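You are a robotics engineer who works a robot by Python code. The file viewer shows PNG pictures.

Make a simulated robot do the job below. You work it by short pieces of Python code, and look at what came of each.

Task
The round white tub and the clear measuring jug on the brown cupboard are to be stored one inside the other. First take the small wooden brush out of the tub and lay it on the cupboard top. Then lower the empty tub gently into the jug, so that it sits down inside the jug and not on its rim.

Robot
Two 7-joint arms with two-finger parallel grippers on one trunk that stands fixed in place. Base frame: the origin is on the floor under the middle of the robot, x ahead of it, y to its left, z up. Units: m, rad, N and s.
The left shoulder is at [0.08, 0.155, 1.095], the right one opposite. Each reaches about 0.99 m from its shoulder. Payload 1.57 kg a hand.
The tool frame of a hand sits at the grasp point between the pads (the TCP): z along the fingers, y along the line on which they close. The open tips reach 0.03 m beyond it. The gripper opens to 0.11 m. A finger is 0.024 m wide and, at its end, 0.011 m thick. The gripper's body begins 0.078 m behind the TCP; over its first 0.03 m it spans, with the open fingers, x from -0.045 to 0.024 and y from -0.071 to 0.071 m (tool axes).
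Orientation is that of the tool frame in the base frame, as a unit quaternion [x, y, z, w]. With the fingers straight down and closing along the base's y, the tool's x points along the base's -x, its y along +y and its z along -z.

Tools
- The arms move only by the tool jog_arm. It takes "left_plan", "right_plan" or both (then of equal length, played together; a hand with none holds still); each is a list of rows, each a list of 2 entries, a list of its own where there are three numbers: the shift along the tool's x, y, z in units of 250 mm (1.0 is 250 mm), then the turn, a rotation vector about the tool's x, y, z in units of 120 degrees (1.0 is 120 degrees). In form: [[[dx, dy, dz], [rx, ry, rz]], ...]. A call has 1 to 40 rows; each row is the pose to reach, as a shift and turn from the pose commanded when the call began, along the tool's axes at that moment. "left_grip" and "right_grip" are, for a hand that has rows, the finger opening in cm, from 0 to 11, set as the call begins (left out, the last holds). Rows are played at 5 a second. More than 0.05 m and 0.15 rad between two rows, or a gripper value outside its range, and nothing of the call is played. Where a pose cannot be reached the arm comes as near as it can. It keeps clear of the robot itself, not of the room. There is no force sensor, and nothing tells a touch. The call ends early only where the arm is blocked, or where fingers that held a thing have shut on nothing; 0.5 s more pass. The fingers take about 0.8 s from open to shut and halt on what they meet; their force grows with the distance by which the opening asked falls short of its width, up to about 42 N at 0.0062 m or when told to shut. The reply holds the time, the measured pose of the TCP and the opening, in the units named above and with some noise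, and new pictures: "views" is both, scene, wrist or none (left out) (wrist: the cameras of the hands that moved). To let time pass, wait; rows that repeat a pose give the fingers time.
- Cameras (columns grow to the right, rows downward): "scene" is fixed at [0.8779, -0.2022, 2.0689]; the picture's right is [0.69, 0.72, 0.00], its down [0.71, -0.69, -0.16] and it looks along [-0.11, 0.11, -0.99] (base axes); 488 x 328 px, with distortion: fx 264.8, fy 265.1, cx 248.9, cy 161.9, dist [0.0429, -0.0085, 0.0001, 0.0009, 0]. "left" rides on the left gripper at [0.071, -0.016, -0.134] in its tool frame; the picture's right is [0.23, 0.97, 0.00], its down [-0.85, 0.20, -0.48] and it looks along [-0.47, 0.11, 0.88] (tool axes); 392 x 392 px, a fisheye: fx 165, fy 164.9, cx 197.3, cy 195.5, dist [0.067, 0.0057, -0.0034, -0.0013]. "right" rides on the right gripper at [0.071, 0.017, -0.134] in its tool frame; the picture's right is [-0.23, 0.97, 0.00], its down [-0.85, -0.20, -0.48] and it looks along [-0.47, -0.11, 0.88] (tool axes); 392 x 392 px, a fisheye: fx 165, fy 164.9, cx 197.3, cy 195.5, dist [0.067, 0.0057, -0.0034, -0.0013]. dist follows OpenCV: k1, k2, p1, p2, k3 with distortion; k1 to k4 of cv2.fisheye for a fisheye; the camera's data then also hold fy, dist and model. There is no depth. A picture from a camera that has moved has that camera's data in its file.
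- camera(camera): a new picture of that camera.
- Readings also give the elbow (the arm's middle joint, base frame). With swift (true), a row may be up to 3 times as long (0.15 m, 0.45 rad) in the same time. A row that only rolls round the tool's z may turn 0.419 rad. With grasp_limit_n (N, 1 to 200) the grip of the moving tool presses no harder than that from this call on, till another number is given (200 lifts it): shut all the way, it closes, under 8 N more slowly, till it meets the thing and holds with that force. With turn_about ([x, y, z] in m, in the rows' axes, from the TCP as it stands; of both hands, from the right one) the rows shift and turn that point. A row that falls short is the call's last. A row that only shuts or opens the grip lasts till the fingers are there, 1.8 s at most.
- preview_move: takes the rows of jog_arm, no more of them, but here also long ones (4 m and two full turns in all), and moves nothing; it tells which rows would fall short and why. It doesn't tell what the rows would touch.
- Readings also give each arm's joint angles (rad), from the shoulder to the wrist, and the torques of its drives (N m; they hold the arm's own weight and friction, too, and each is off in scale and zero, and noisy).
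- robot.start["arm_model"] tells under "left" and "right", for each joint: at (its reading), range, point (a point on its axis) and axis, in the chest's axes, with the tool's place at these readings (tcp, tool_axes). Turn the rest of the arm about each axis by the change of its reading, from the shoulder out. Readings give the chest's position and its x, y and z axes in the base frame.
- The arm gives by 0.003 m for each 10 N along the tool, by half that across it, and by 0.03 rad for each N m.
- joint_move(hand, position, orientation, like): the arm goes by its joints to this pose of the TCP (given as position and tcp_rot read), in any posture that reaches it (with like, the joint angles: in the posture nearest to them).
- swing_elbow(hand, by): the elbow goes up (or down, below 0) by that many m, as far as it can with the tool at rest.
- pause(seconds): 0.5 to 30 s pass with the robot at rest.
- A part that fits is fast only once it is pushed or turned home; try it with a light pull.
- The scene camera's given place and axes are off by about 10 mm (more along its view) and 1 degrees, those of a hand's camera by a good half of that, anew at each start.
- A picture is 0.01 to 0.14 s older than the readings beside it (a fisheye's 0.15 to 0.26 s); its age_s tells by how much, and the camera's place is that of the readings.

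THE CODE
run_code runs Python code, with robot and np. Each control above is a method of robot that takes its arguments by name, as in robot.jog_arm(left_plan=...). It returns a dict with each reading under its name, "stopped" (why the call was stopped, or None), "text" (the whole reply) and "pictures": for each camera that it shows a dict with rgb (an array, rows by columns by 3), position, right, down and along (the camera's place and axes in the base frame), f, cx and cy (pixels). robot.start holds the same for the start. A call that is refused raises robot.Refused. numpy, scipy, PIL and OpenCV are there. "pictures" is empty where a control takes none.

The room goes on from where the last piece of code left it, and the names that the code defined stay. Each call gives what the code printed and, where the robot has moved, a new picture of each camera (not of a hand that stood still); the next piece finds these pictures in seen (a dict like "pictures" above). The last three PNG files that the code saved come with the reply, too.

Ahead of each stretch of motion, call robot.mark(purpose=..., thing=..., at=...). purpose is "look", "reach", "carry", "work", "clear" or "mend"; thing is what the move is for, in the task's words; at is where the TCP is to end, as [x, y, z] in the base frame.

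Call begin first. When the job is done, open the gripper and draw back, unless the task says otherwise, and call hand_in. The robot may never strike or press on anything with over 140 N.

Request:
begin()

```text
The code runs in /workdir/runs/start0.
clock: 0.0
left_position: [0.5225, 0.2608, 1.2313]
left_tcp_rot: [0.0, 1.0, 0.001, 0.0]
left_grip_width: 0.1098
left_joint angles: [0.101, 0.136, 0.003, 1.518, -0.161, 1.471, -0.084]
left_joint torques: [-1.93, -13.09, 2.69, -6.89, -0.17, 0.11, 0.2]
left_elbow: [0.1698, 0.2257, 1.4727]
right_position: [0.4967, -0.1274, 1.1757]
right_tcp_rot: [-0.001, 1.0, 0.0, -0.002]
right_grip_width: 0.1099
right_joint angles: [-0.185, 0.099, 0.003, 1.778, -0.164, 1.295, 0.236]
right_joint torques: [-1.88, -11.55, 1.28, -6.49, 0.02, 0.12, 0.02]
right_elbow: [0.1562, -0.2022, 1.4776]
chest position: [0.082, -0.0005, 1.0948]
chest axes: [[1.0, 0.0, -0.0027], [0.0, 1.0, -0.0002], [0.0027, 0.0002, 1.0]]
at 0 s; pictures: scene, right, left
```

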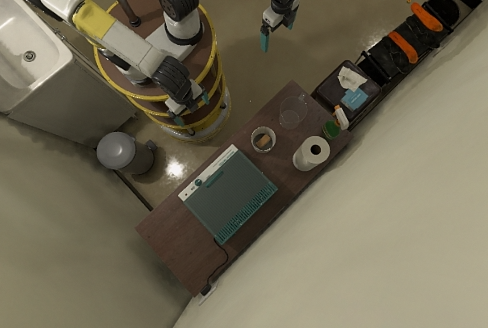

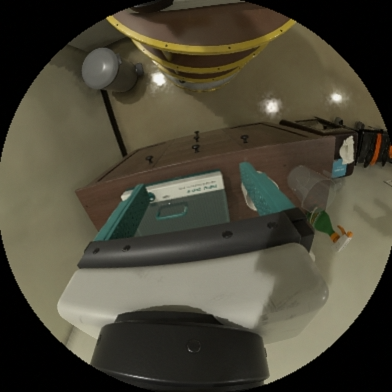

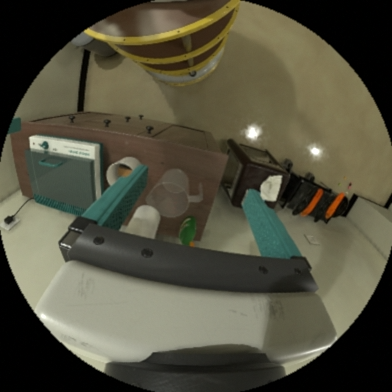

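```python
from PIL import Image
import cv2
print(robot.start.keys())
P=robot.start['pictures']
for k,v in P.items():
    print(k,{a:b for a,b in v.items() if a!='rgb'})
print(robot.start['arm_model'])
def crop(pic,x0,y0,x1,y1,s,name):
    im=Image.fromarray(pic['rgb'] if isinstance(pic,dict) else pic).crop((x0,y0,x1,y1)).resize(((x1-x0)*s,(y1-y0)*s),Image.BICUBIC)
    im.save(name)
crop(P['scene'],230,70,360,190,8,'a.png')
crop(P['left'],90,130,230,260,7,'b.png')
crop(P['right'],220,130,360,260,7,'c.png')
```

```text
dict_keys(['stopped', 'text', 'clock', 'left_position', 'left_tcp_rot', 'left_grip_width', 'left_joint angles', 'left_joint torques', 'left_elbow', 'right_position', 'right_tcp_rot', 'right_grip_width', 'right_joint angles', 'right_joint torques', 'right_elbow', 'chest position', 'chest axes', 'pictures', 'arm_model'])
scene {'position': array([ 0.8779, -0.2022,  2.0689]), 'right': array([0.6945, 0.7195, 0.    ]), 'down': array([ 0.7104, -0.6857, -0.1586]), 'along': array([-0.1141,  0.1101, -0.9873]), 'f': 264.8, 'cx': 248.9, 'cy': 161.9, 'fy': 265.1, 'dist': array([ 0.0429, -0.0085,  0.0001,  0.0009,  0.    ]), 'model': 'radial', 'age_s': 0.032}
right {'position': array([ 0.4261, -0.1099,  1.3105]), 'right': array([0.2273, 0.9739, 0.0013]), 'down': array([ 0.8549, -0.2002,  0.4786]), 'along': array([ 0.4663, -0.1077, -0.878 ]), 'f': 165.0, 'cx': 197.3, 'cy': 195.5, 'fy': 164.9, 'dist': array([ 0.067 ,  0.0057, -0.0034, -0.0013]), 'model': 'fisheye', 'age_s': 0.22}
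left {'position': array([0.452 , 0.2434, 1.3644]), 'right': array([-2.278e-01,  9.737e-01,  1.000e-04]), 'down': array([0.8556, 0.2001, 0.4775]), 'along': array([ 0.4649,  0.1089, -0.8787]), 'f': 165.0, 'cx': 197.3, 'cy': 195.5, 'fy': 164.9, 'dist': array([ 0.067 ,  0.0057, -0.0034, -0.0013]), 'model': 'fisheye', 'age_s': 0.236}
{'left': {'at': [0.10088, 0.13579, 0.00297, 1.51913, -0.16022, 1.47061, -0.08308], 'range': [[-2.25147, 2.25147], [-1.46608, 2.05949], [-2.56563, 2.56563], [0.03491, 2.56563], [-2.86234, 2.86234], [-2.00713, 2.00713], [-3.00197, 3.00197]], 'point': [[-0.0025, 0.1309, -0.1477], [-0.0029, 0.1547, 0.0004], [0.0126, 0.1749, 0.1152], [0.0869, 0.2247, 0.3777], [0.2004, 0.2403, 0.4049], [0.435, 0.2599, 0.3822], [0.4353, 0.2599, 0.3122]], 'axis': [[-0.0026, 0.1591, 0.9873], [-0.1003, 0.9822, -0.1585], [-0.132, -0.1711, -0.9764], [-0.0973, 0.9825, -0.159], [-0.992, -0.0828, 0.0957], [-0.0832, 0.9965, -0.0001], [-0.0044, -0.0002, 1.0]], 'slides': [False, False, False, False, False, False, False], 'tcp': [0.4361, 0.26, 0.1392], 'tool_axes': [[-1.0, -0.0001, -0.0044], [-0.0001, 1.0, 0.0002], [0.0044, 0.0002, -1.0]]}, 'right': {'at': [-0.18553, 0.10018, 0.00349, 1.77884, -0.16406, 1.29486, 0.23614], 'range': [[-2.25147, 2.25147], [-1.46608, 2.05949], [-2.56563, 2.56563], [0.03491, 2.56563], [-2.86234, 2.86234], [-2.00713, 2.00713], [-3.00197, 3.00197]], 'point': [[-0.0025, -0.1313, -0.1478], [-0.0029, -0.1553, 0.0003], [0.0083, -0.1718, 0.1162], [0.0723, -0.2026, 0.3842], [0.1879, -0.1813, 0.391], [0.4094, -0.128, 0.3275], [0.4097, -0.128, 0.2575]], 'axis': [[0.0026, 0.1595, -0.9872], [-0.1848, 0.9703, 0.1563], [0.0957, -0.1405, 0.9854], [-0.1883, 0.9696, 0.1565], [0.9366, 0.2252, -0.2684], [-0.234, 0.9722, -0.0008], [0.0042, 0.0002, -1.0]], 'slides': [False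, False, False, False, False, False, False], 'tcp': [0.4104, -0.128, 0.0845], 'tool_axes': [[-1.0, 0.0, -0.0042], [0.0, 1.0, 0.0002], [0.0042, 0.0002, -1.0]]}}
at 0 s; pictures: a.png, b.png, c.png
```

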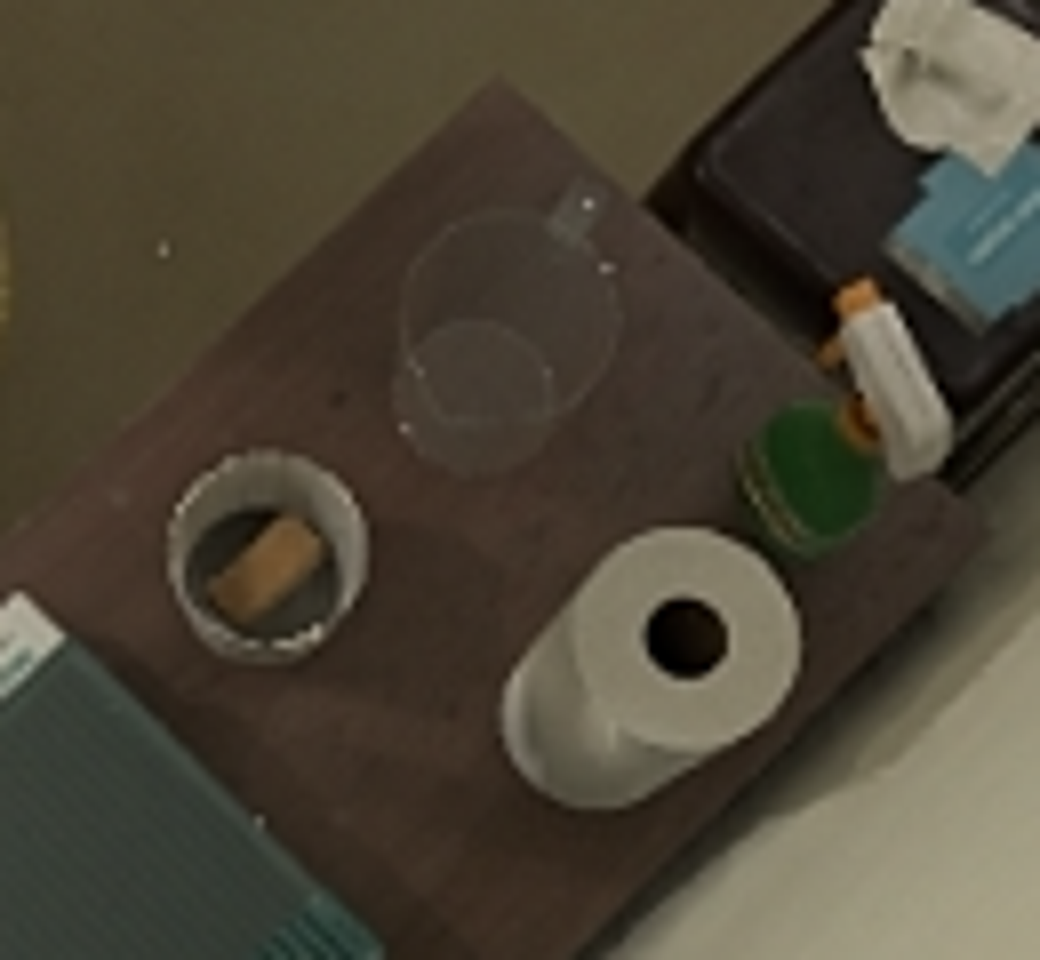

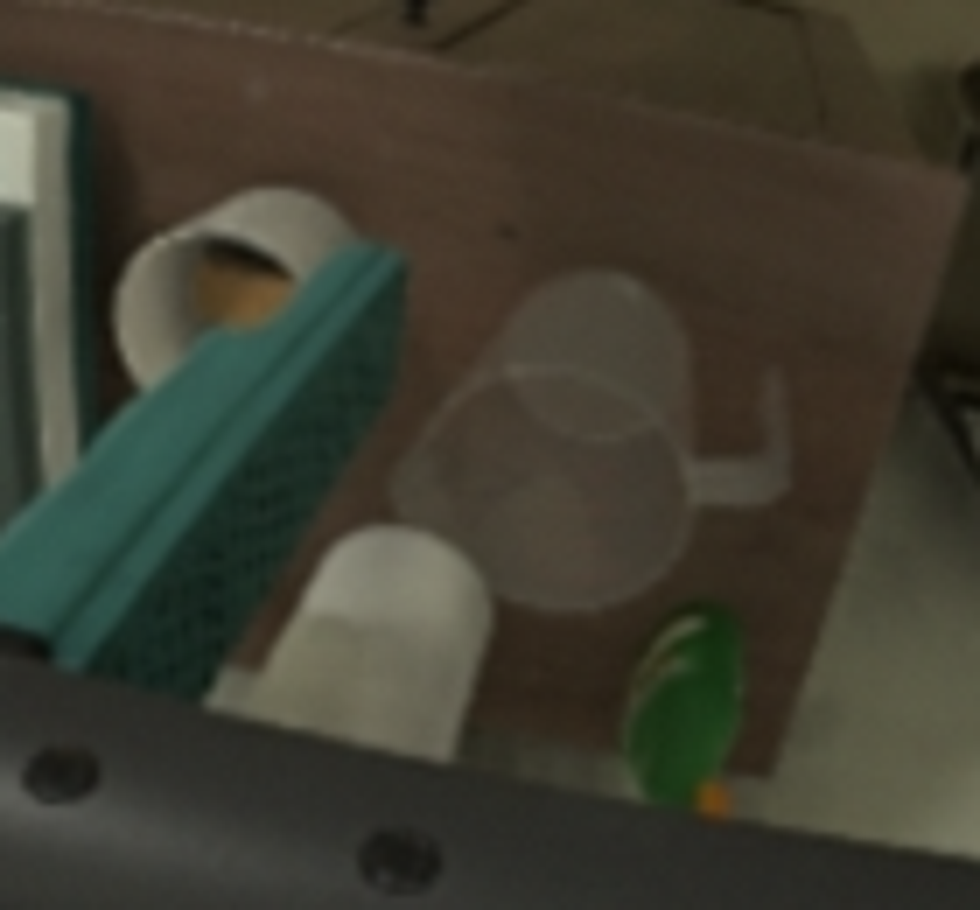

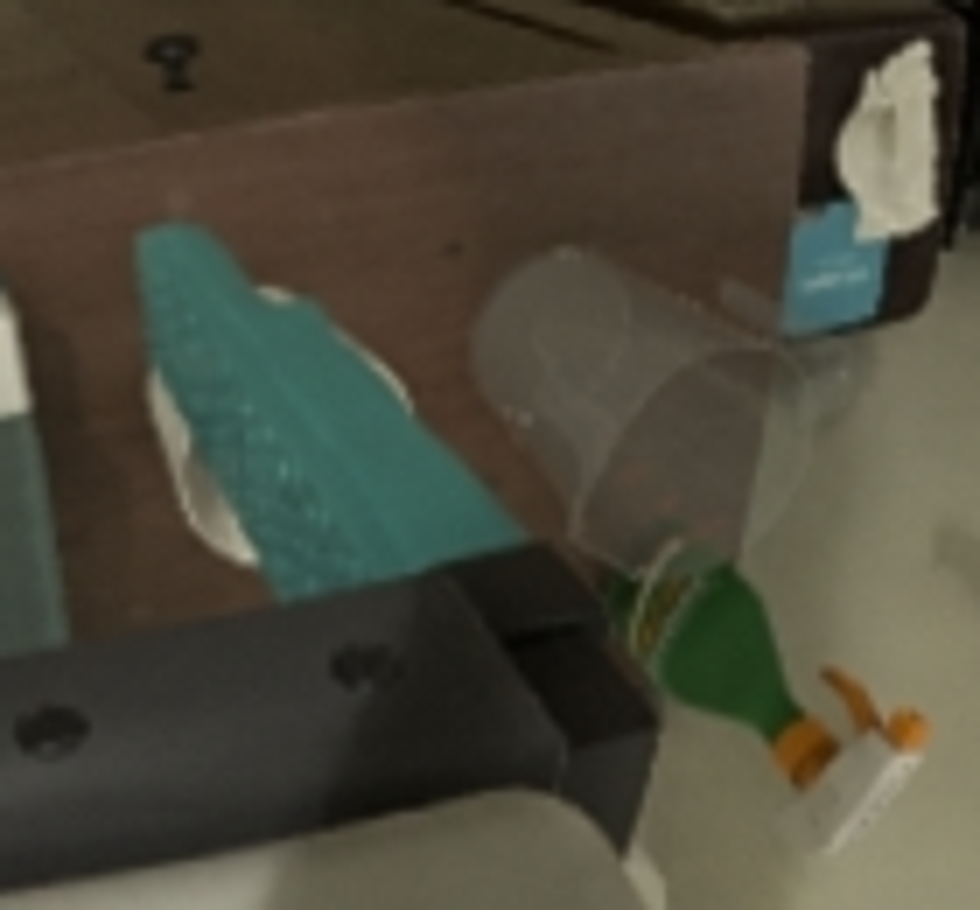

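```python
from scipy.spatial.transform import Rotation as R
from scipy.optimize import least_squares
def K(p): return np.array([[p['f'],0,p['cx']],[0,p['fy'],p['cy']],[0,0,1.]])
def Rc(p):
    M=np.stack([p['right'],p['down'],p['along']],1)
    u,s,vt=np.linalg.svd(M); return u@vt
def ray(p,uv):
    uv=np.array(uv,float).reshape(-1,1,2)
    if p['model']=='fisheye':
        x=(uv[:,0,0]-p['cx'])/p['f']; y=(uv[:,0,1]-p['cy'])/p['fy']
        td=np.hypot(x,y); t=td.copy(); k=p['dist']
        for i in range(30):
            t=td/(1+k[0]*t**2+k[1]*t**4+k[2]*t**6+k[3]*t**8)
        s=np.sin(t)/np.maximum(td,1e-9)
        d=np.stack([x*s,y*s,np.cos(t)],1)
    else:
        n=cv2.undistortPoints(uv,K(p),np.array(p['dist']))[:,0]
        d=np.c_[n,np.ones(len(n))]; d/=np.linalg.norm(d,axis=1)[:,None]
    return d@Rc(p).T
def proj(p,X):
    X=np.array(X,float).reshape(-1,3)
    c=(X-p['position'])@Rc(p)
    k=p['dist']
    if p['model']=='fisheye':
        r=np.hypot(c[:,0],c[:,1]); t=np.arctan2(r,c[:,2])
        td=t*(1+k[0]*t**2+k[1]*t**4+k[2]*t**6+k[3]*t**8)
        s=td/np.maximum(r,1e-12)
        return np.stack([p['cx']+p['f']*c[:,0]*s,p['cy']+p['fy']*c[:,1]*s],1)
    x=c[:,0]/c[:,2];y=c[:,1]/c[:,2];r2=x*x+y*y
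    g=1+k[0]*r2+k[1]*r2**2+k[4]*r2**3
    xd=x*g+2*k[2]*x*y+k[3]*(r2+2*x*x); yd=y*g+k[2]*(r2+2*y*y)+2*k[3]*x*y
    return np.stack([p['cx']+p['f']*xd,p['cy']+p['fy']*yd],1)
def onz(p,uv,z):
    d=ray(p,uv); t=(z-p['position'][2])/d[:,2]
    return p['position']+d*t[:,None]
def tri(obs):
    A=np.zeros((3,3));b=np.zeros(3)
    for p,uv in obs:
        d=ray(p,uv)[0]; M=np.eye(3)-np.outer(d,d); A+=M; b+=M@p['position']
    X=np.linalg.solve(A,b)
    return X,[np.round(proj(p,X)[0]-uv,1) for p,uv in obs]
def avg(cam,n=6):
    ps=[]
    for i in range(n):
        r=robot.camera(camera=cam); ps.append(r['pictures'][cam])
    p=dict(ps[-1]); p['rgb']=np.clip(np.mean([q['rgb'].astype(float) for q in ps],0)+.5,0,255).astype(np.uint8)
    p['flt']=np.mean([q['rgb'].astype(float) for q in ps],0)
    for k in ['position','right','down','along']: p[k]=np.mean([q[k] for q in ps],0)
    return p
S0=avg('scene');L0=avg('left');R0=avg('right')
def c2(x0,y0,s): return lambda u,v:np.array([x0+(u+.5)/s-.5,y0+(v+.5)/s-.5])
cs=c2(230,70,8);cl=c2(90,130,7);cr=c2(220,130,7)
print('corner',tri([(S0,cs(499,73)),(L0,cl(968,178)),(R0,cr(808,44))]))
print('corner LR',tri([(L0,cl(968,178)),(R0,cr(808,44))]))
print('dark spot',tri([(S0,cs(338,398)),(L0,cl(507,231)),(R0,cr(453,246))]))
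print('dark spot LR',tri([(L0,cl(507,231)),(R0,cr(453,246))]))
print('light spot',tri([(S0,cs(118,494)),(L0,cl(257,90)),(R0,cr(179,197))]))
print('light spot LR',tri([(L0,cl(257,90)),(R0,cr(179,197))]))
print('corner2',tri([(S0,cs(988,520)),(L0,cl(775,775))]))
print('jug base',tri([(S0,cs(474,398)),(L0,cl(600,355)),(R0,cr(550,333))]))
print('jug top',tri([(S0,cs(510,316)),(L0,cl(560,488)),(R0,cr(700,470))]))
crop(S0,0,0,488,328,3,'a.png');crop(L0,0,0,392,392,3,'b.png');crop(R0,0,0,392,392,3,'c.png')
```

```text
corner (array([0.57346736, 0.39001925, 0.7852321 ]), [array([-1.2,  1.6]), array([1.3, 0.9]), array([ 1.2, -0.6])])
corner LR (array([0.57350121, 0.38463115, 0.78439855]), [array([-0.2,  0.5]), array([ 0. , -0.5])])
dark spot (array([0.65364125, 0.16206021, 0.78870765]), [array([-1.7,  1.4]), array([1.1, 0.5]), array([ 1.9, -0.1])])
dark spot LR (array([0.65457682, 0.15693276, 0.7833027 ]), [array([-0. ,  0.1]), array([-0. , -0.1])])
light spot (array([0.60167245, 0.01979088, 0.79283537]), [array([-1.9,  1.1]), array([0.8, 0.3]), array([2.4, 0.3])])
light spot LR (array([0.60243711, 0.01351718, 0.78513893]), [array([ 0.1, -0.2]), array([0. , 0.2])])
corner2 (array([0.98539443, 0.39026588, 0.80021342]), [array([-1.8,  1. ]), array([1.6, 1.2])])
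jug base (array([0.71367424, 0.22258869, 0.78807244]), [array([-1.7,  1.7]), array([1.1, 0.7]), array([ 1.9, -0.3])])
jug top (array([0.71533743, 0.22077677, 0.93235058]), [array([-1.6,  2.4]), array([0.8, 1. ]), array([ 2.9, -1.2])])
at 0 s; pictures: a.png, b.png, c.png
```

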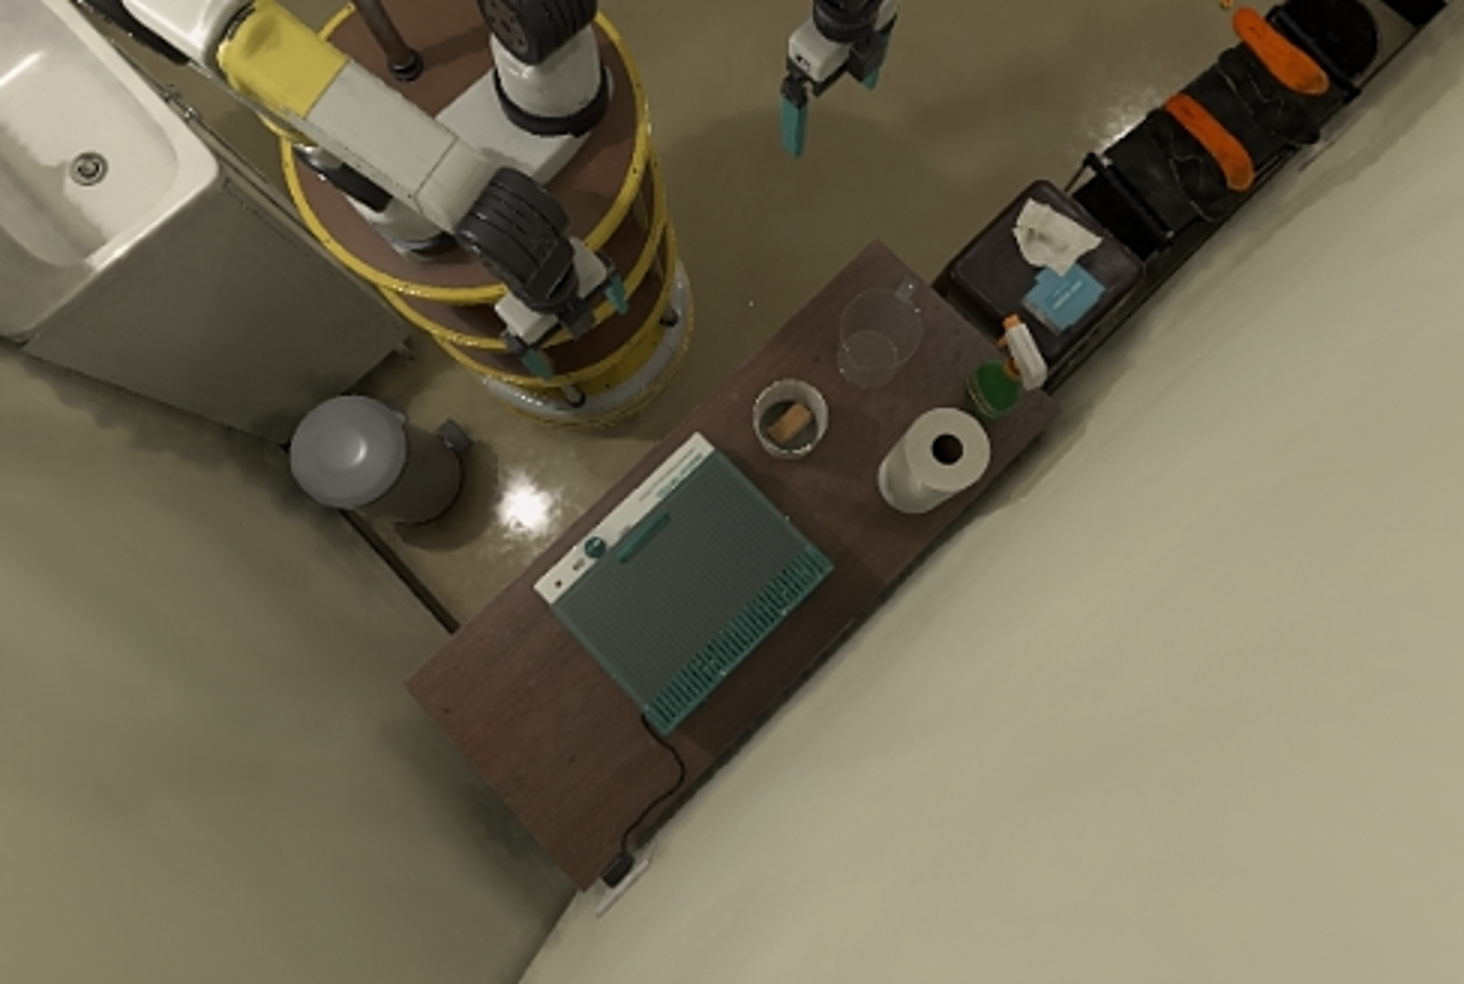

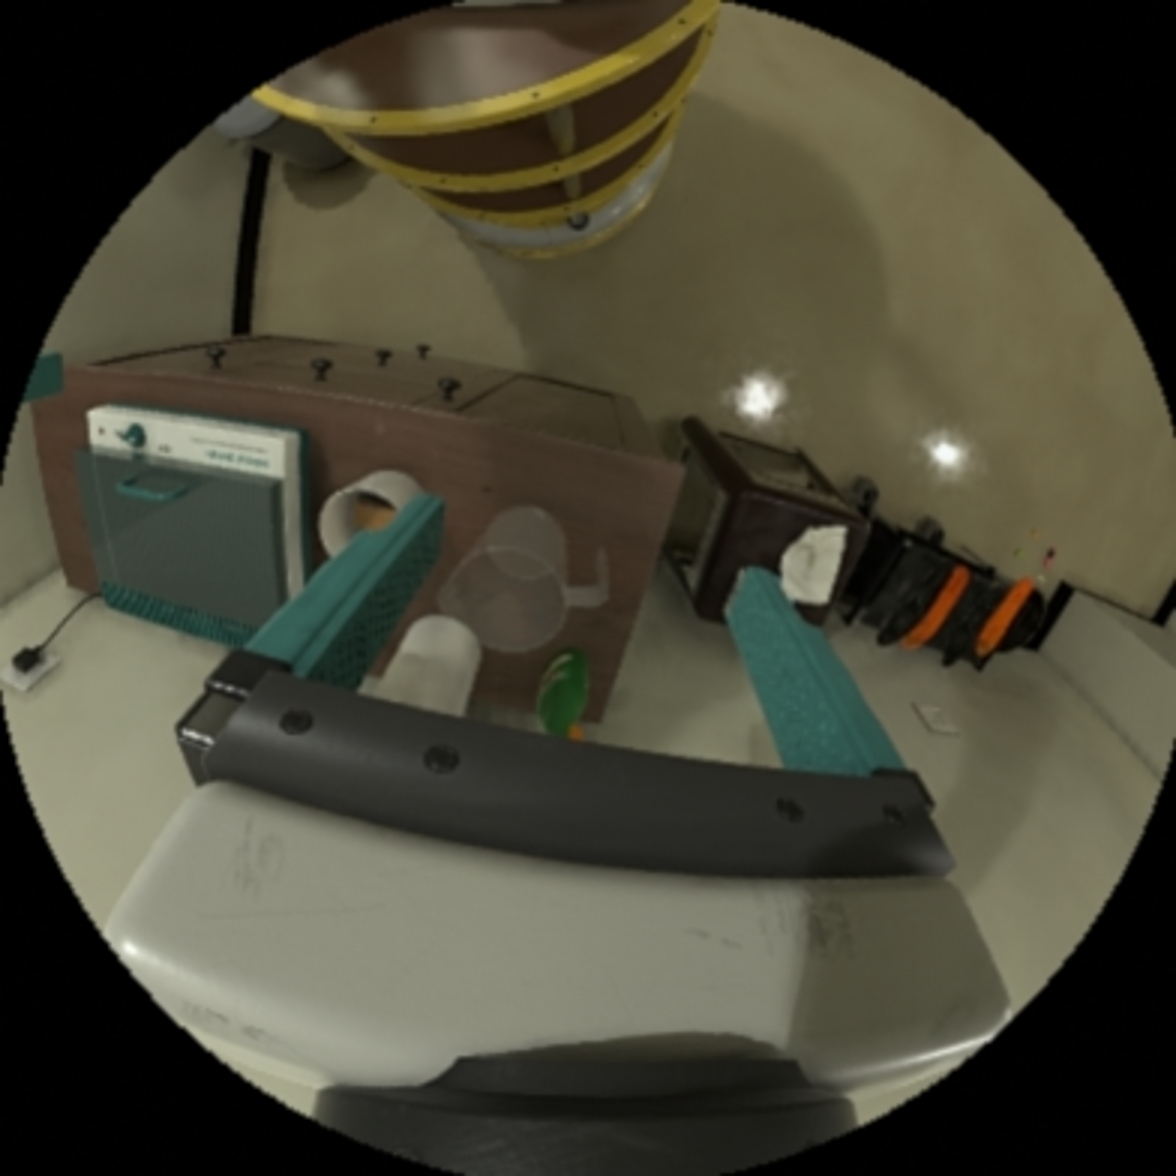

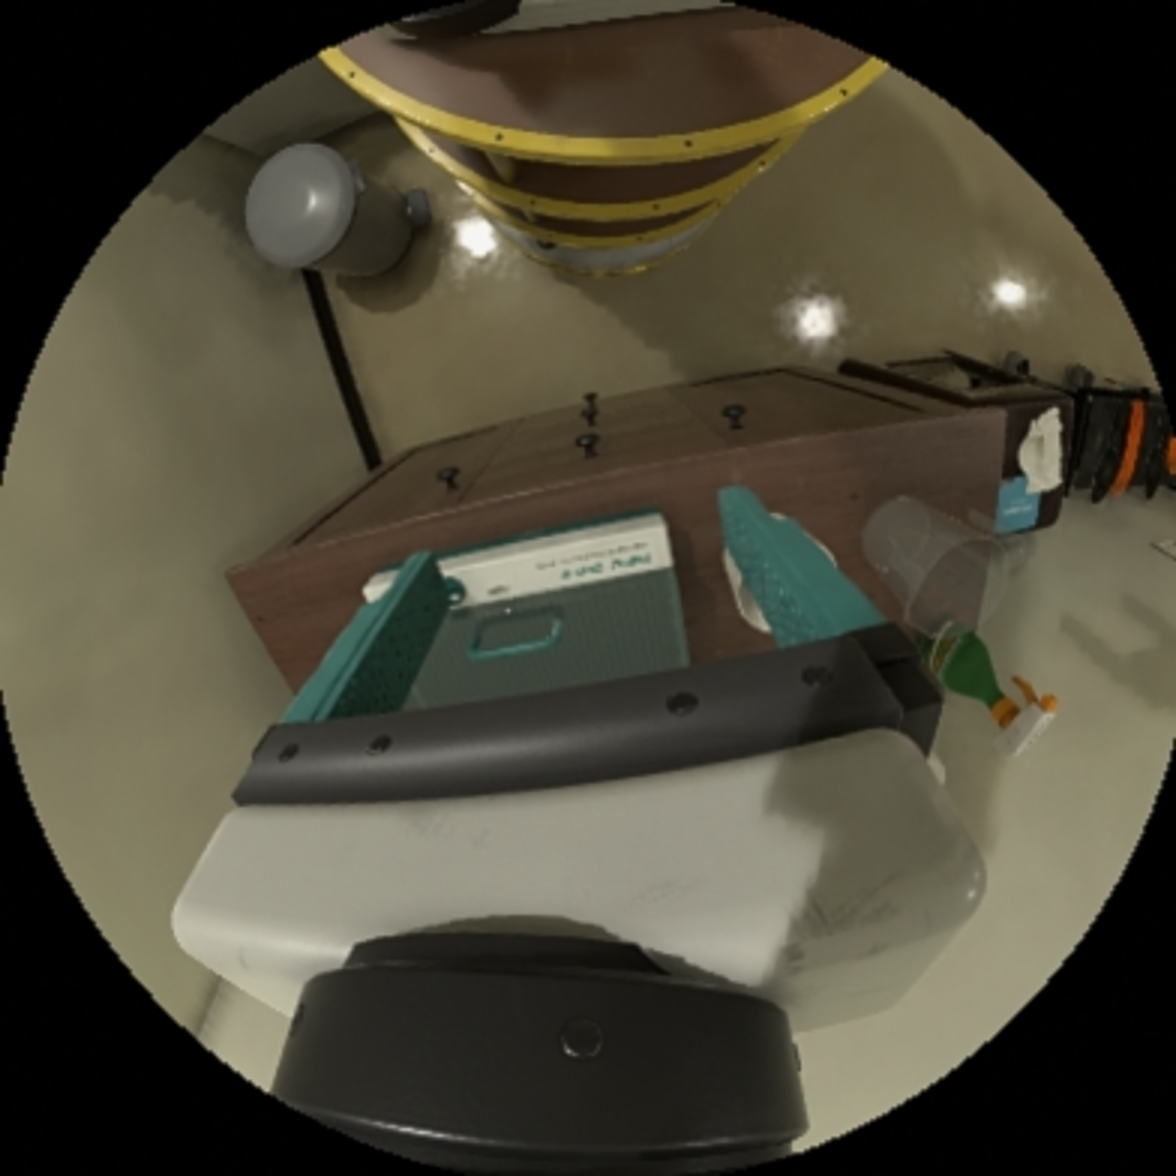

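```python
def crop2(pic,x0,y0,x1,y1,s,name,curves=(),gain=1.0,gamma=1.0):
    a=pic.get('flt',pic['rgb']).astype(np.float32)[y0:y1,x0:x1]
    a=cv2.resize(a,None,fx=s,fy=s,interpolation=cv2.INTER_CUBIC)
    a=np.clip(255*(np.clip(a*gain,0,255)/255)**gamma,0,255).astype(np.uint8).copy()
    cols=[(255,0,0),(0,255,0),(0,128,255),(255,255,0),(255,0,255),(0,255,255)]
    for i,X in enumerate(curves):
        uv=(proj(pic,X)-[x0,y0]+.5)*s-.5
        for u in uv: cv2.circle(a,(int(round(u[0])),int(round(u[1]))),1,cols[i%6],-1)
    Image.fromarray(a).save(name)
def circ(x,y,z,r,n=60):
    t=np.linspace(0,2*np.pi,n,endpoint=False); return np.c_[x+r*np.cos(t),y+r*np.sin(t),np.full(n,z)]
crop2(S0,243,118,285,160,22,'a.png',gain=1.4)
crop2(S0,270,85,320,135,18,'b.png',gain=2.2)
crop2(L0,100,150,150,200,18,'c.png',gain=1.4)
print(onz(S0,cs(268,556),0.85),onz(S0,cs(266,568),0.81),onz(S0,cs(685,638),1.01),onz(S0,cs(595,715),0.785),onz(S0,cs(800,490),0.83))
```

```text
[[0.70494968 0.05770861 0.85      ]] [[0.70378107 0.06011108 0.81      ]] [[0.90548434 0.14587621 1.01      ]] [[0.90651923 0.14556926 0.785     ]] [[0.89507858 0.31974689 0.83      ]]
at 0 s; pictures: a.png, b.png, c.png
```

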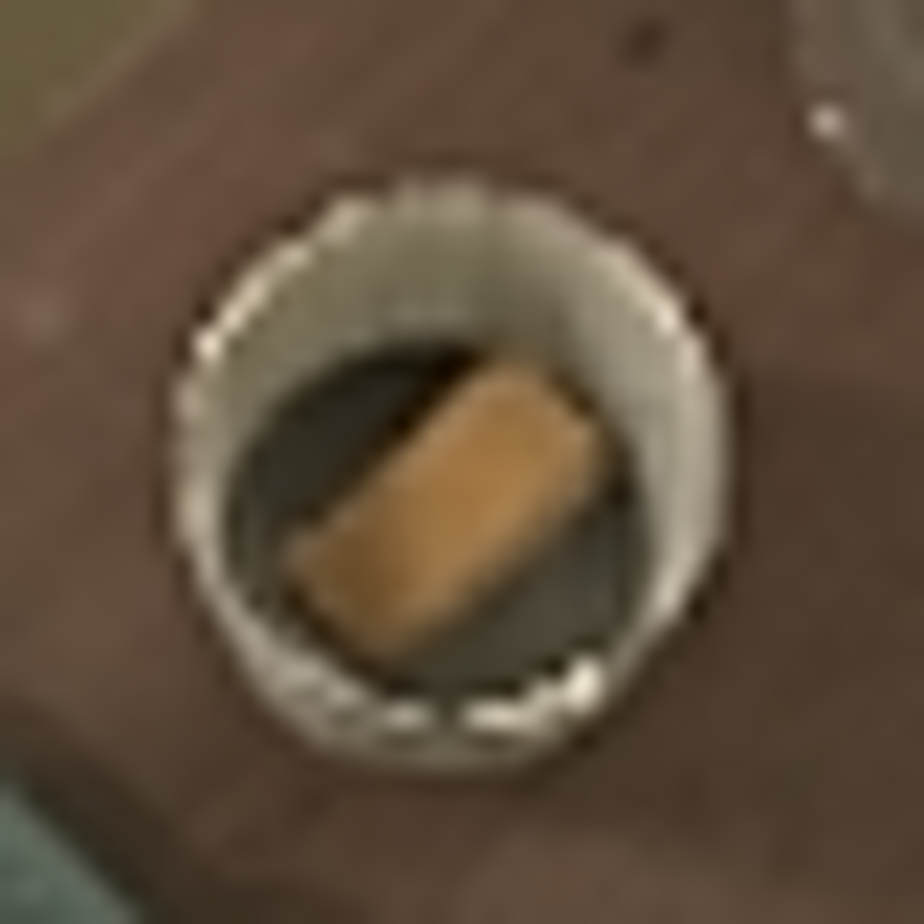

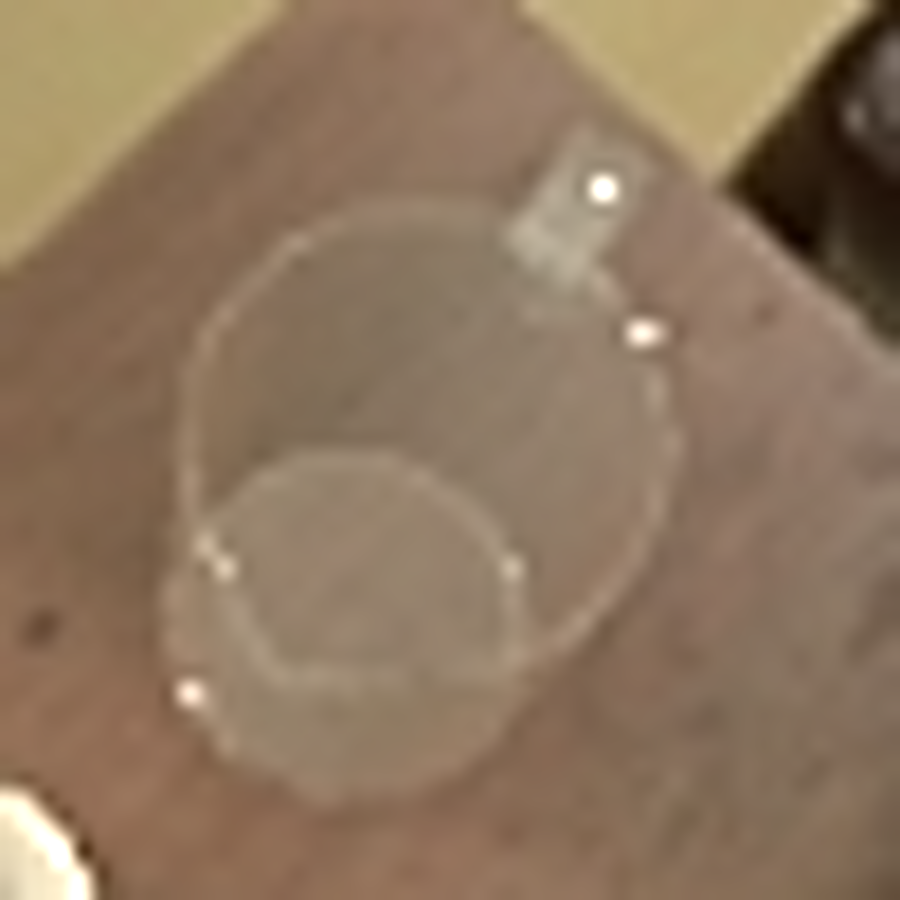

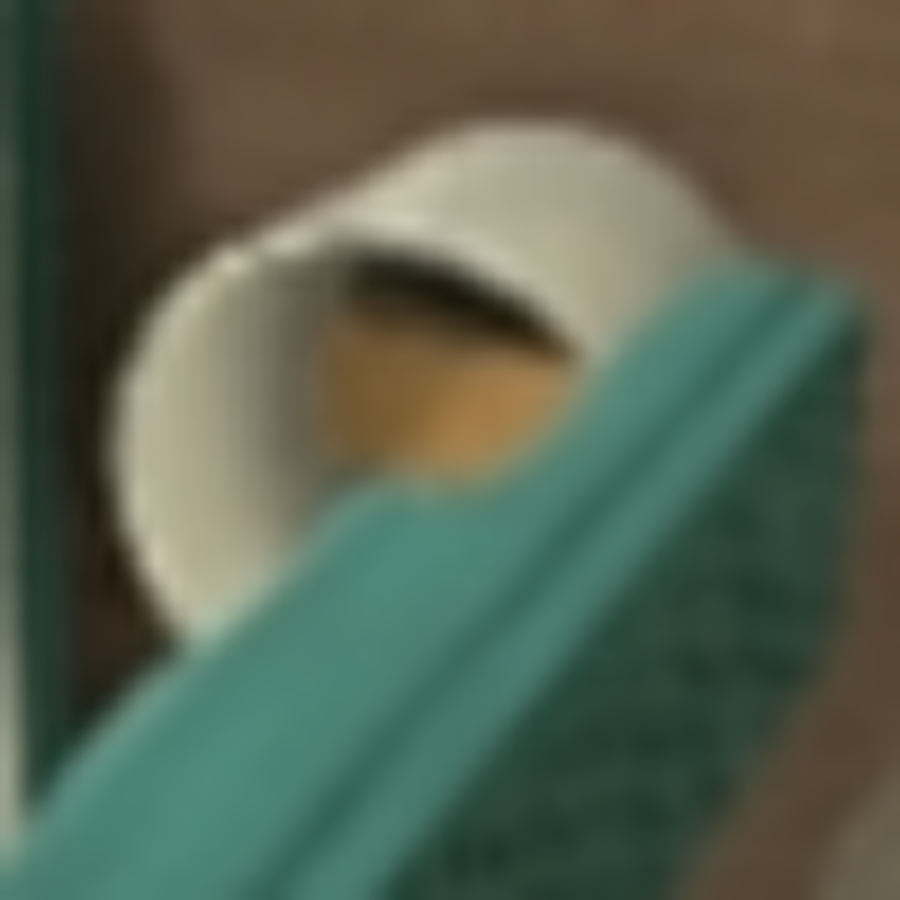

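```python
def adj(p,d):
    q=dict(p); M=R.from_rotvec(d[3:6]).as_matrix()@Rc(p)
    q['position']=p['position']+d[:3]; q['right'],q['down'],q['along']=M[:,0],M[:,1],M[:,2]; return q
c3=c2(0,0,3)
pts={'corner':{'S':cs(499,73),'L':cl(968,178),'R':cr(808,44)},
 'dark':{'S':cs(338,398),'L':cl(507,231),'R':cr(453,246)},
 'light':{'S':cs(118,494),'L':cl(257,90),'R':cr(179,197)},
 'corner2':{'S':cs(988,520),'L':cl(775,775)},
 'corner3':{'S':c3(404,686),'R':c3(225,574)},
 'corner4':{'S':c3(583,892),'L':c3(68,586)}}
ca=c2(243,118,22);cb=c2(270,85,18);cc=c2(100,150,18)
edges={'tubtop':[('S',ca(*u)) for u in [(176,450),(195,340),(330,205),(450,178),(560,208),(680,305),(731,450),(685,610),(598,702),(480,733)]]+[('L',cc(*u)) for u in [(112,450),(135,345),(215,255),(130,555),(180,635),(390,208)]]+[('R',cr(*u)) for u in [(190,525),(235,562),(405,390),(370,352)]],
 'tubbot':[('S',ca(*u)) for u in [(440,772),(330,745),(530,752)]]+[('L',cc(*u)) for u in [(530,120),(450,135),(640,150),(715,220)]]+[('R',cr(*u)) for u in [(270,287),(148,385)]],
 'jugtop':[('S',cb(*u)) for u in [(188,420),(215,330),(298,242),(410,208),(640,332),(675,440),(650,545),(570,645),(205,545)]]+[('L',cl(*u)) for u in [(520,369),(600,377),(660,420),(692,490),(665,570),(570,610),(500,592),(445,405)]]+[('R',cr(*u)) for u in [(740,348),(670,380),(610,460),(805,410),(790,500)]],
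 'jugbot':[('S',cb(*u)) for u in [(340,450),(440,478),(517,568),(525,640),(470,760),(350,808),(230,765),(163,620),(250,478)]]+[('L',cl(*u)) for u in [(600,270),(540,290),(670,305),(690,360),(600,441),(545,420)]]+[('R',cr(*u)) for u in [(565,247),(500,280),(472,345),(625,290)]]}
pn=list(pts);en=list(edges)
def circ_res(p,uv,c):
    X=onz(p,uv,c[2])[0]; a=np.arctan2(X[1]-c[1],X[0]-c[0])+np.linspace(-.3,.3,41)
    U=proj(p,np.c_[c[0]+c[3]*np.cos(a),c[1]+c[3]*np.sin(a),np.full(41,c[2])])
    i=np.clip(np.argmin(np.linalg.norm(U-uv,axis=1)),1,39); t=U[i+1]-U[i-1]; t/=np.linalg.norm(t)
    d=uv-U[i]; return t[0]*d[1]-t[1]*d[0]
def unpack(x):
    C={'S':adj(S0,x[0:6]),'L':adj(L0,x[6:12]),'R':adj(R0,x[12:18])}
    zt=x[18]; tx,ty,th,tr,tb,jx,jy,jh,jr,jb=x[19:29]
    cir={'tubtop':(tx,ty,zt+th,tr),'tubbot':(tx,ty,zt,tb),'jugtop':(jx,jy,zt+jh,jr),'jugbot':(jx,jy,zt,jb)}
    return C,zt,cir,x[29:].reshape(-1,2)
def res(x):
    C,zt,cir,XY=unpack(x)
    r=list(x[:18]/np.array([.008]*3+[.012]*3+([.004]*3+[.007]*3)*2))
    for n,xy in zip(pn,XY):
        for c,uv in pts[n].items(): r+=list((proj(C[c],[xy[0],xy[1],zt])[0]-uv)/.4)
    for n in en:
        for c,uv in edges[n]: r.append(circ_res(C[c],uv,cir[n])/.4)
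    return np.array(r)
x0=np.r_[np.zeros(18),.785,.703,.055,.08,.056,.048,.714,.218,.145,.061,.05,np.concatenate([onz(S0,pts[n]['S'],.785)[0,:2] for n in pn])]
s=least_squares(res,x0,diff_step=None,x_scale=.01)
np.set_printoptions(precision=4,suppress=True,linewidth=150)
sd=np.sqrt(np.diag(np.linalg.inv(s.jac.T@s.jac)))
print(s.cost,len(s.fun));print(s.x[:18].reshape(3,6));print(s.x[18:29]);print(sd[18:29]);print(s.x[29:].reshape(-1,2))
C,zt,cir,XY=unpack(s.x)
print(onz(C['S'],[ca(285,555),ca(510,355),ca(608,440),ca(385,655)],zt+.025))
print('hot plate',onz(C['S'],[c3(697,432),c3(833,567),c3(533,587),c3(665,734)],zt+.05))
cv=[circ(*cir[n]) for n in en]
crop2(C['S'],240,85,320,165,12,'a.png',cv,gain=1.6);crop2(C['L'],100,145,210,225,10,'b.png',cv,gain=1.4);crop2(C['R'],230,150,350,225,9,'c.png',cv,gain=1.4)
```

```text
23.213383913891654 118
[[ 0.001  -0.0065 -0.0032 -0.0105  0.0032 -0.0085]
 [ 0.002   0.0011 -0.0026 -0.009  -0.0019 -0.0008]
 [-0.0022  0.0005  0.0034 -0.009  -0.0081  0.0079]]
[0.7888 0.7057 0.0352 0.087  0.0588 0.0506 0.7156 0.213  0.1479 0.0597 0.0503]
[0.0066 0.0038 0.0033 0.0019 0.0007 0.0008 0.0039 0.0036 0.0019 0.0006 0.0006]
[[ 0.5736  0.3783]
 [ 0.6546  0.1536]
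 [ 0.6037  0.0112]
 [ 0.9904  0.3795]
 [ 0.576  -0.6797]
 [ 0.9923 -0.6824]]
[[0.687  0.0072 0.8138]
 [0.6898 0.0742 0.8138]
 [0.7186 0.076  0.8138]
 [0.7183 0.007  0.8138]]
hot plate [[ 0.6159 -0.0795  0.8388]
 [ 0.9153 -0.0777  0.8388]
 [ 0.6144 -0.4269  0.8388]
 [ 0.9132 -0.4316  0.8388]]
at 0 s; pictures: a.png, b.png, c.png
```

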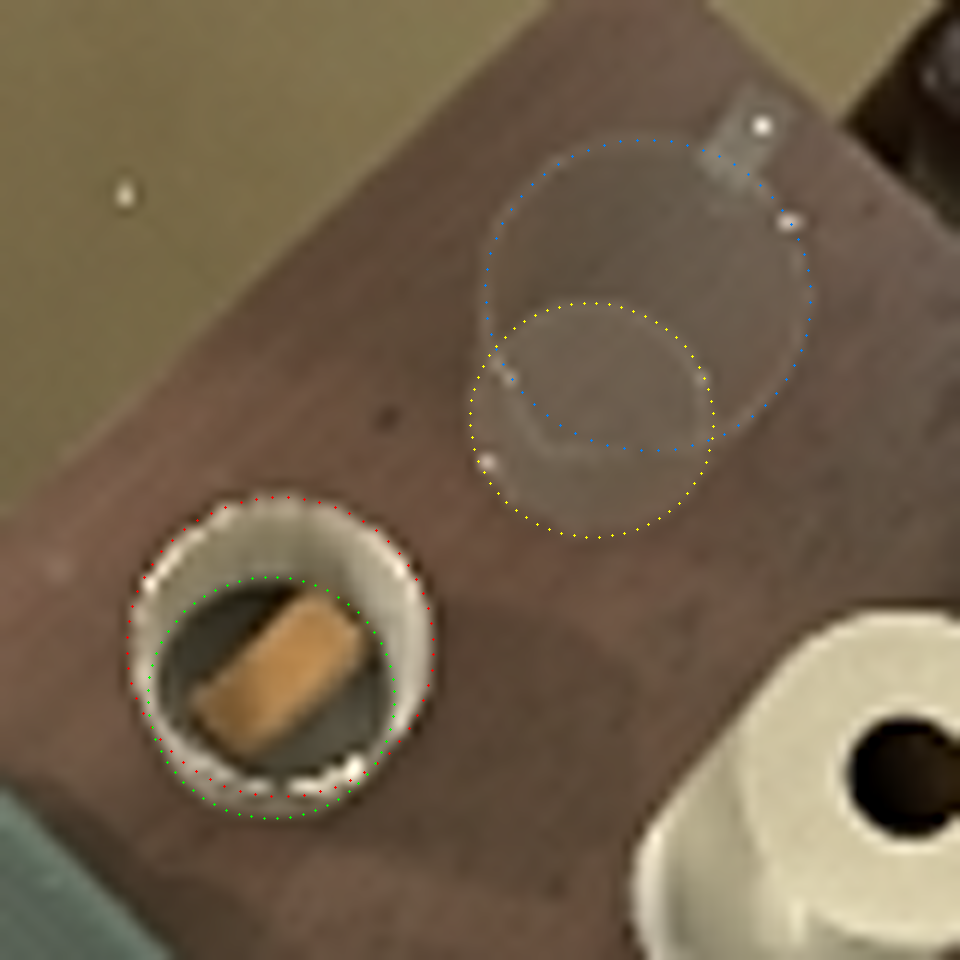

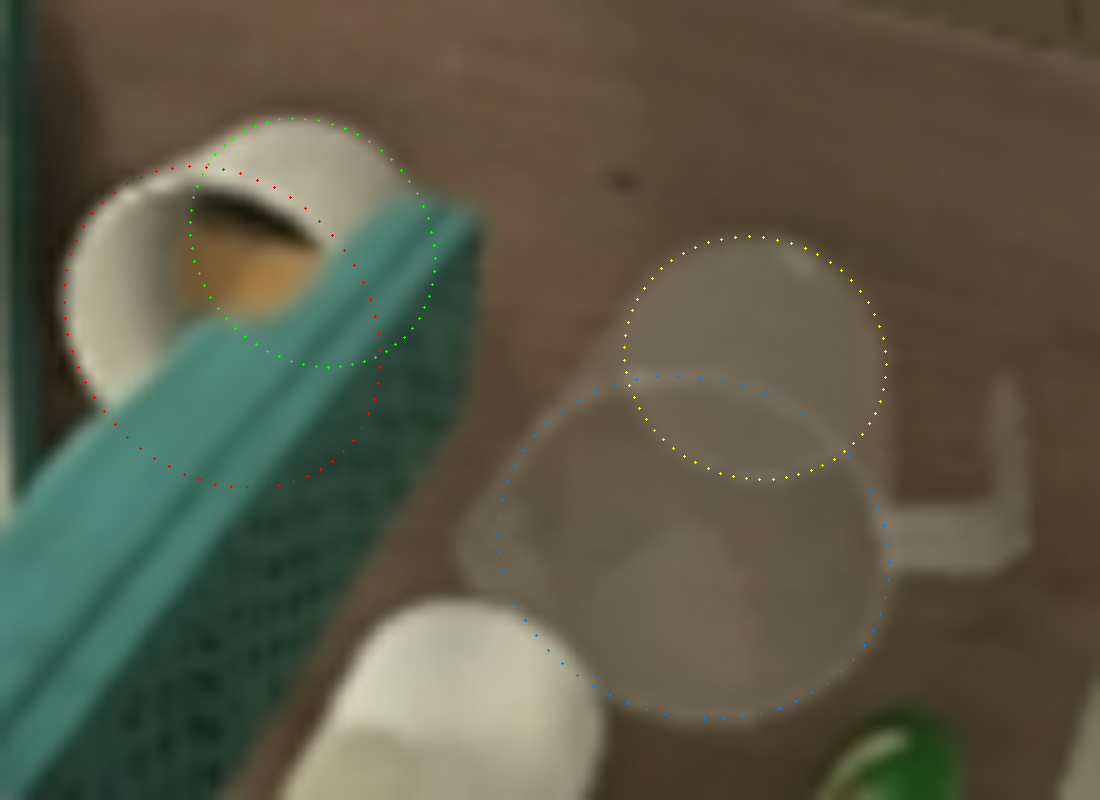

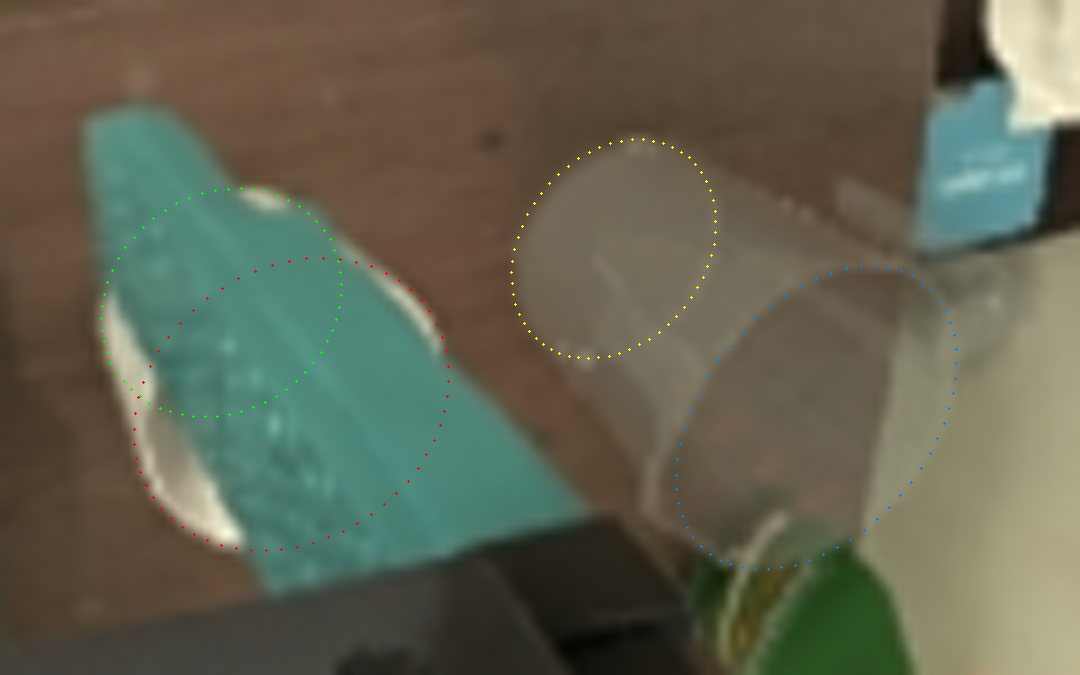

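```python
RD=R.from_quat([0,1,0,0])
def ori(yaw): return R.from_euler('z',yaw,degrees=True)*RD
r=robot.camera(camera='left')
print(r['left_position'],r['left_tcp_rot']) if 'left_position' in r else print(r.keys())
cmd={'p':np.array(robot.start['left_position'],float),'R':R.from_quat(robot.start['left_tcp_rot'])}
def prof(n,a=0.3):
    t=np.linspace(0,1,2001); v=np.minimum(1,np.minimum(t,1-t)/a); v=np.sin(v*np.pi/2)
    s=np.cumsum(v); s=(s-s[0])/(s[-1]-s[0]); return np.interp(np.arange(1,n+1)/n,t,s)
def rows_of(poses):
    Ri=cmd['R'].inv()
    return [[list(map(float,Ri.apply(p-cmd['p'])/.25)),list(map(float,(Ri*Q).as_rotvec()/np.radians(120)))] for p,Q in poses]
def line(p,Q,n):
    p=np.array(p,float); w=(Q*cmd['R'].inv()).as_rotvec()
    return [(cmd['p']+(p-cmd['p'])*s,R.from_rotvec(w*s)*cmd['R']) for s in prof(n)]
def show(r):
    Q=R.from_quat(r['left_tcp_rot'])
    print('t',r['clock'],'stopped',r['stopped'],'pos',np.array(r['left_position']),'rot',(Q*RD.inv()).as_euler('xyz',degrees=True),'grip',r['left_grip_width'],'tq',r['left_joint torques'])
def play(poses,**kw):
    r=robot.jog_arm(left_plan=rows_of(poses),**kw)
    cmd['p'],cmd['R']=poses[-1]
    show(r); print('cmd',cmd['p'])
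    if r['stopped']: print(r['text'])
    return r
tgt=[0.703,0.040,0.955]
poses=line(tgt,ori(90),16)
pv=robot.preview_move(left_plan=rows_of(poses+[(np.array([.703,.04,.825]),ori(90)),(np.array([.703,.04,.94]),ori(90)),(np.array([.83,0,.94]),ori(90)),(np.array([.83,0,.825]),ori(90))]))
print(pv['text'])
```

```text
dict_keys(['stopped', 'text', 'taken', 'pictures'])
left hand would fall short: row 19, 20 (row 19: the arm is stretched; short by 0.027 m and 0.0 rad; no clear posture reaches the last pose from here; it does with the tool turned by [0.0, -0.524, 0.0] rad about the base axes)
at 0 s; pictures: scene
```

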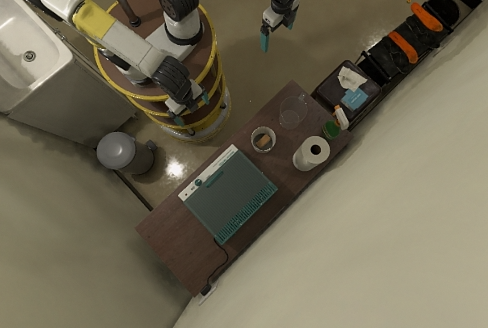

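```python
robot.mark(purpose='reach',thing='small wooden brush',at=[0.703,0.040,0.828])
r=play(poses,left_grip=5.0)
L1=avg('left');S1=avg('scene');rd1=r
dL=s.x[6:12]
crop2(L1,0,0,392,392,3,'a.png',cv)
crop2(L1,110,90,270,250,7,'b.png',gain=1.3)
```

```text
t 4.2 stopped None pos [0.7013 0.0386 0.9576] rot [-0.0809 -0.0812 89.838 ] grip 0.0495 tq [-3.73, -24.5, 1.11, -5.65, -0.2, 0.08, 0.22]
cmd [0.703 0.04  0.955]
at 4 s; pictures: scene, left, a.png, b.png
```

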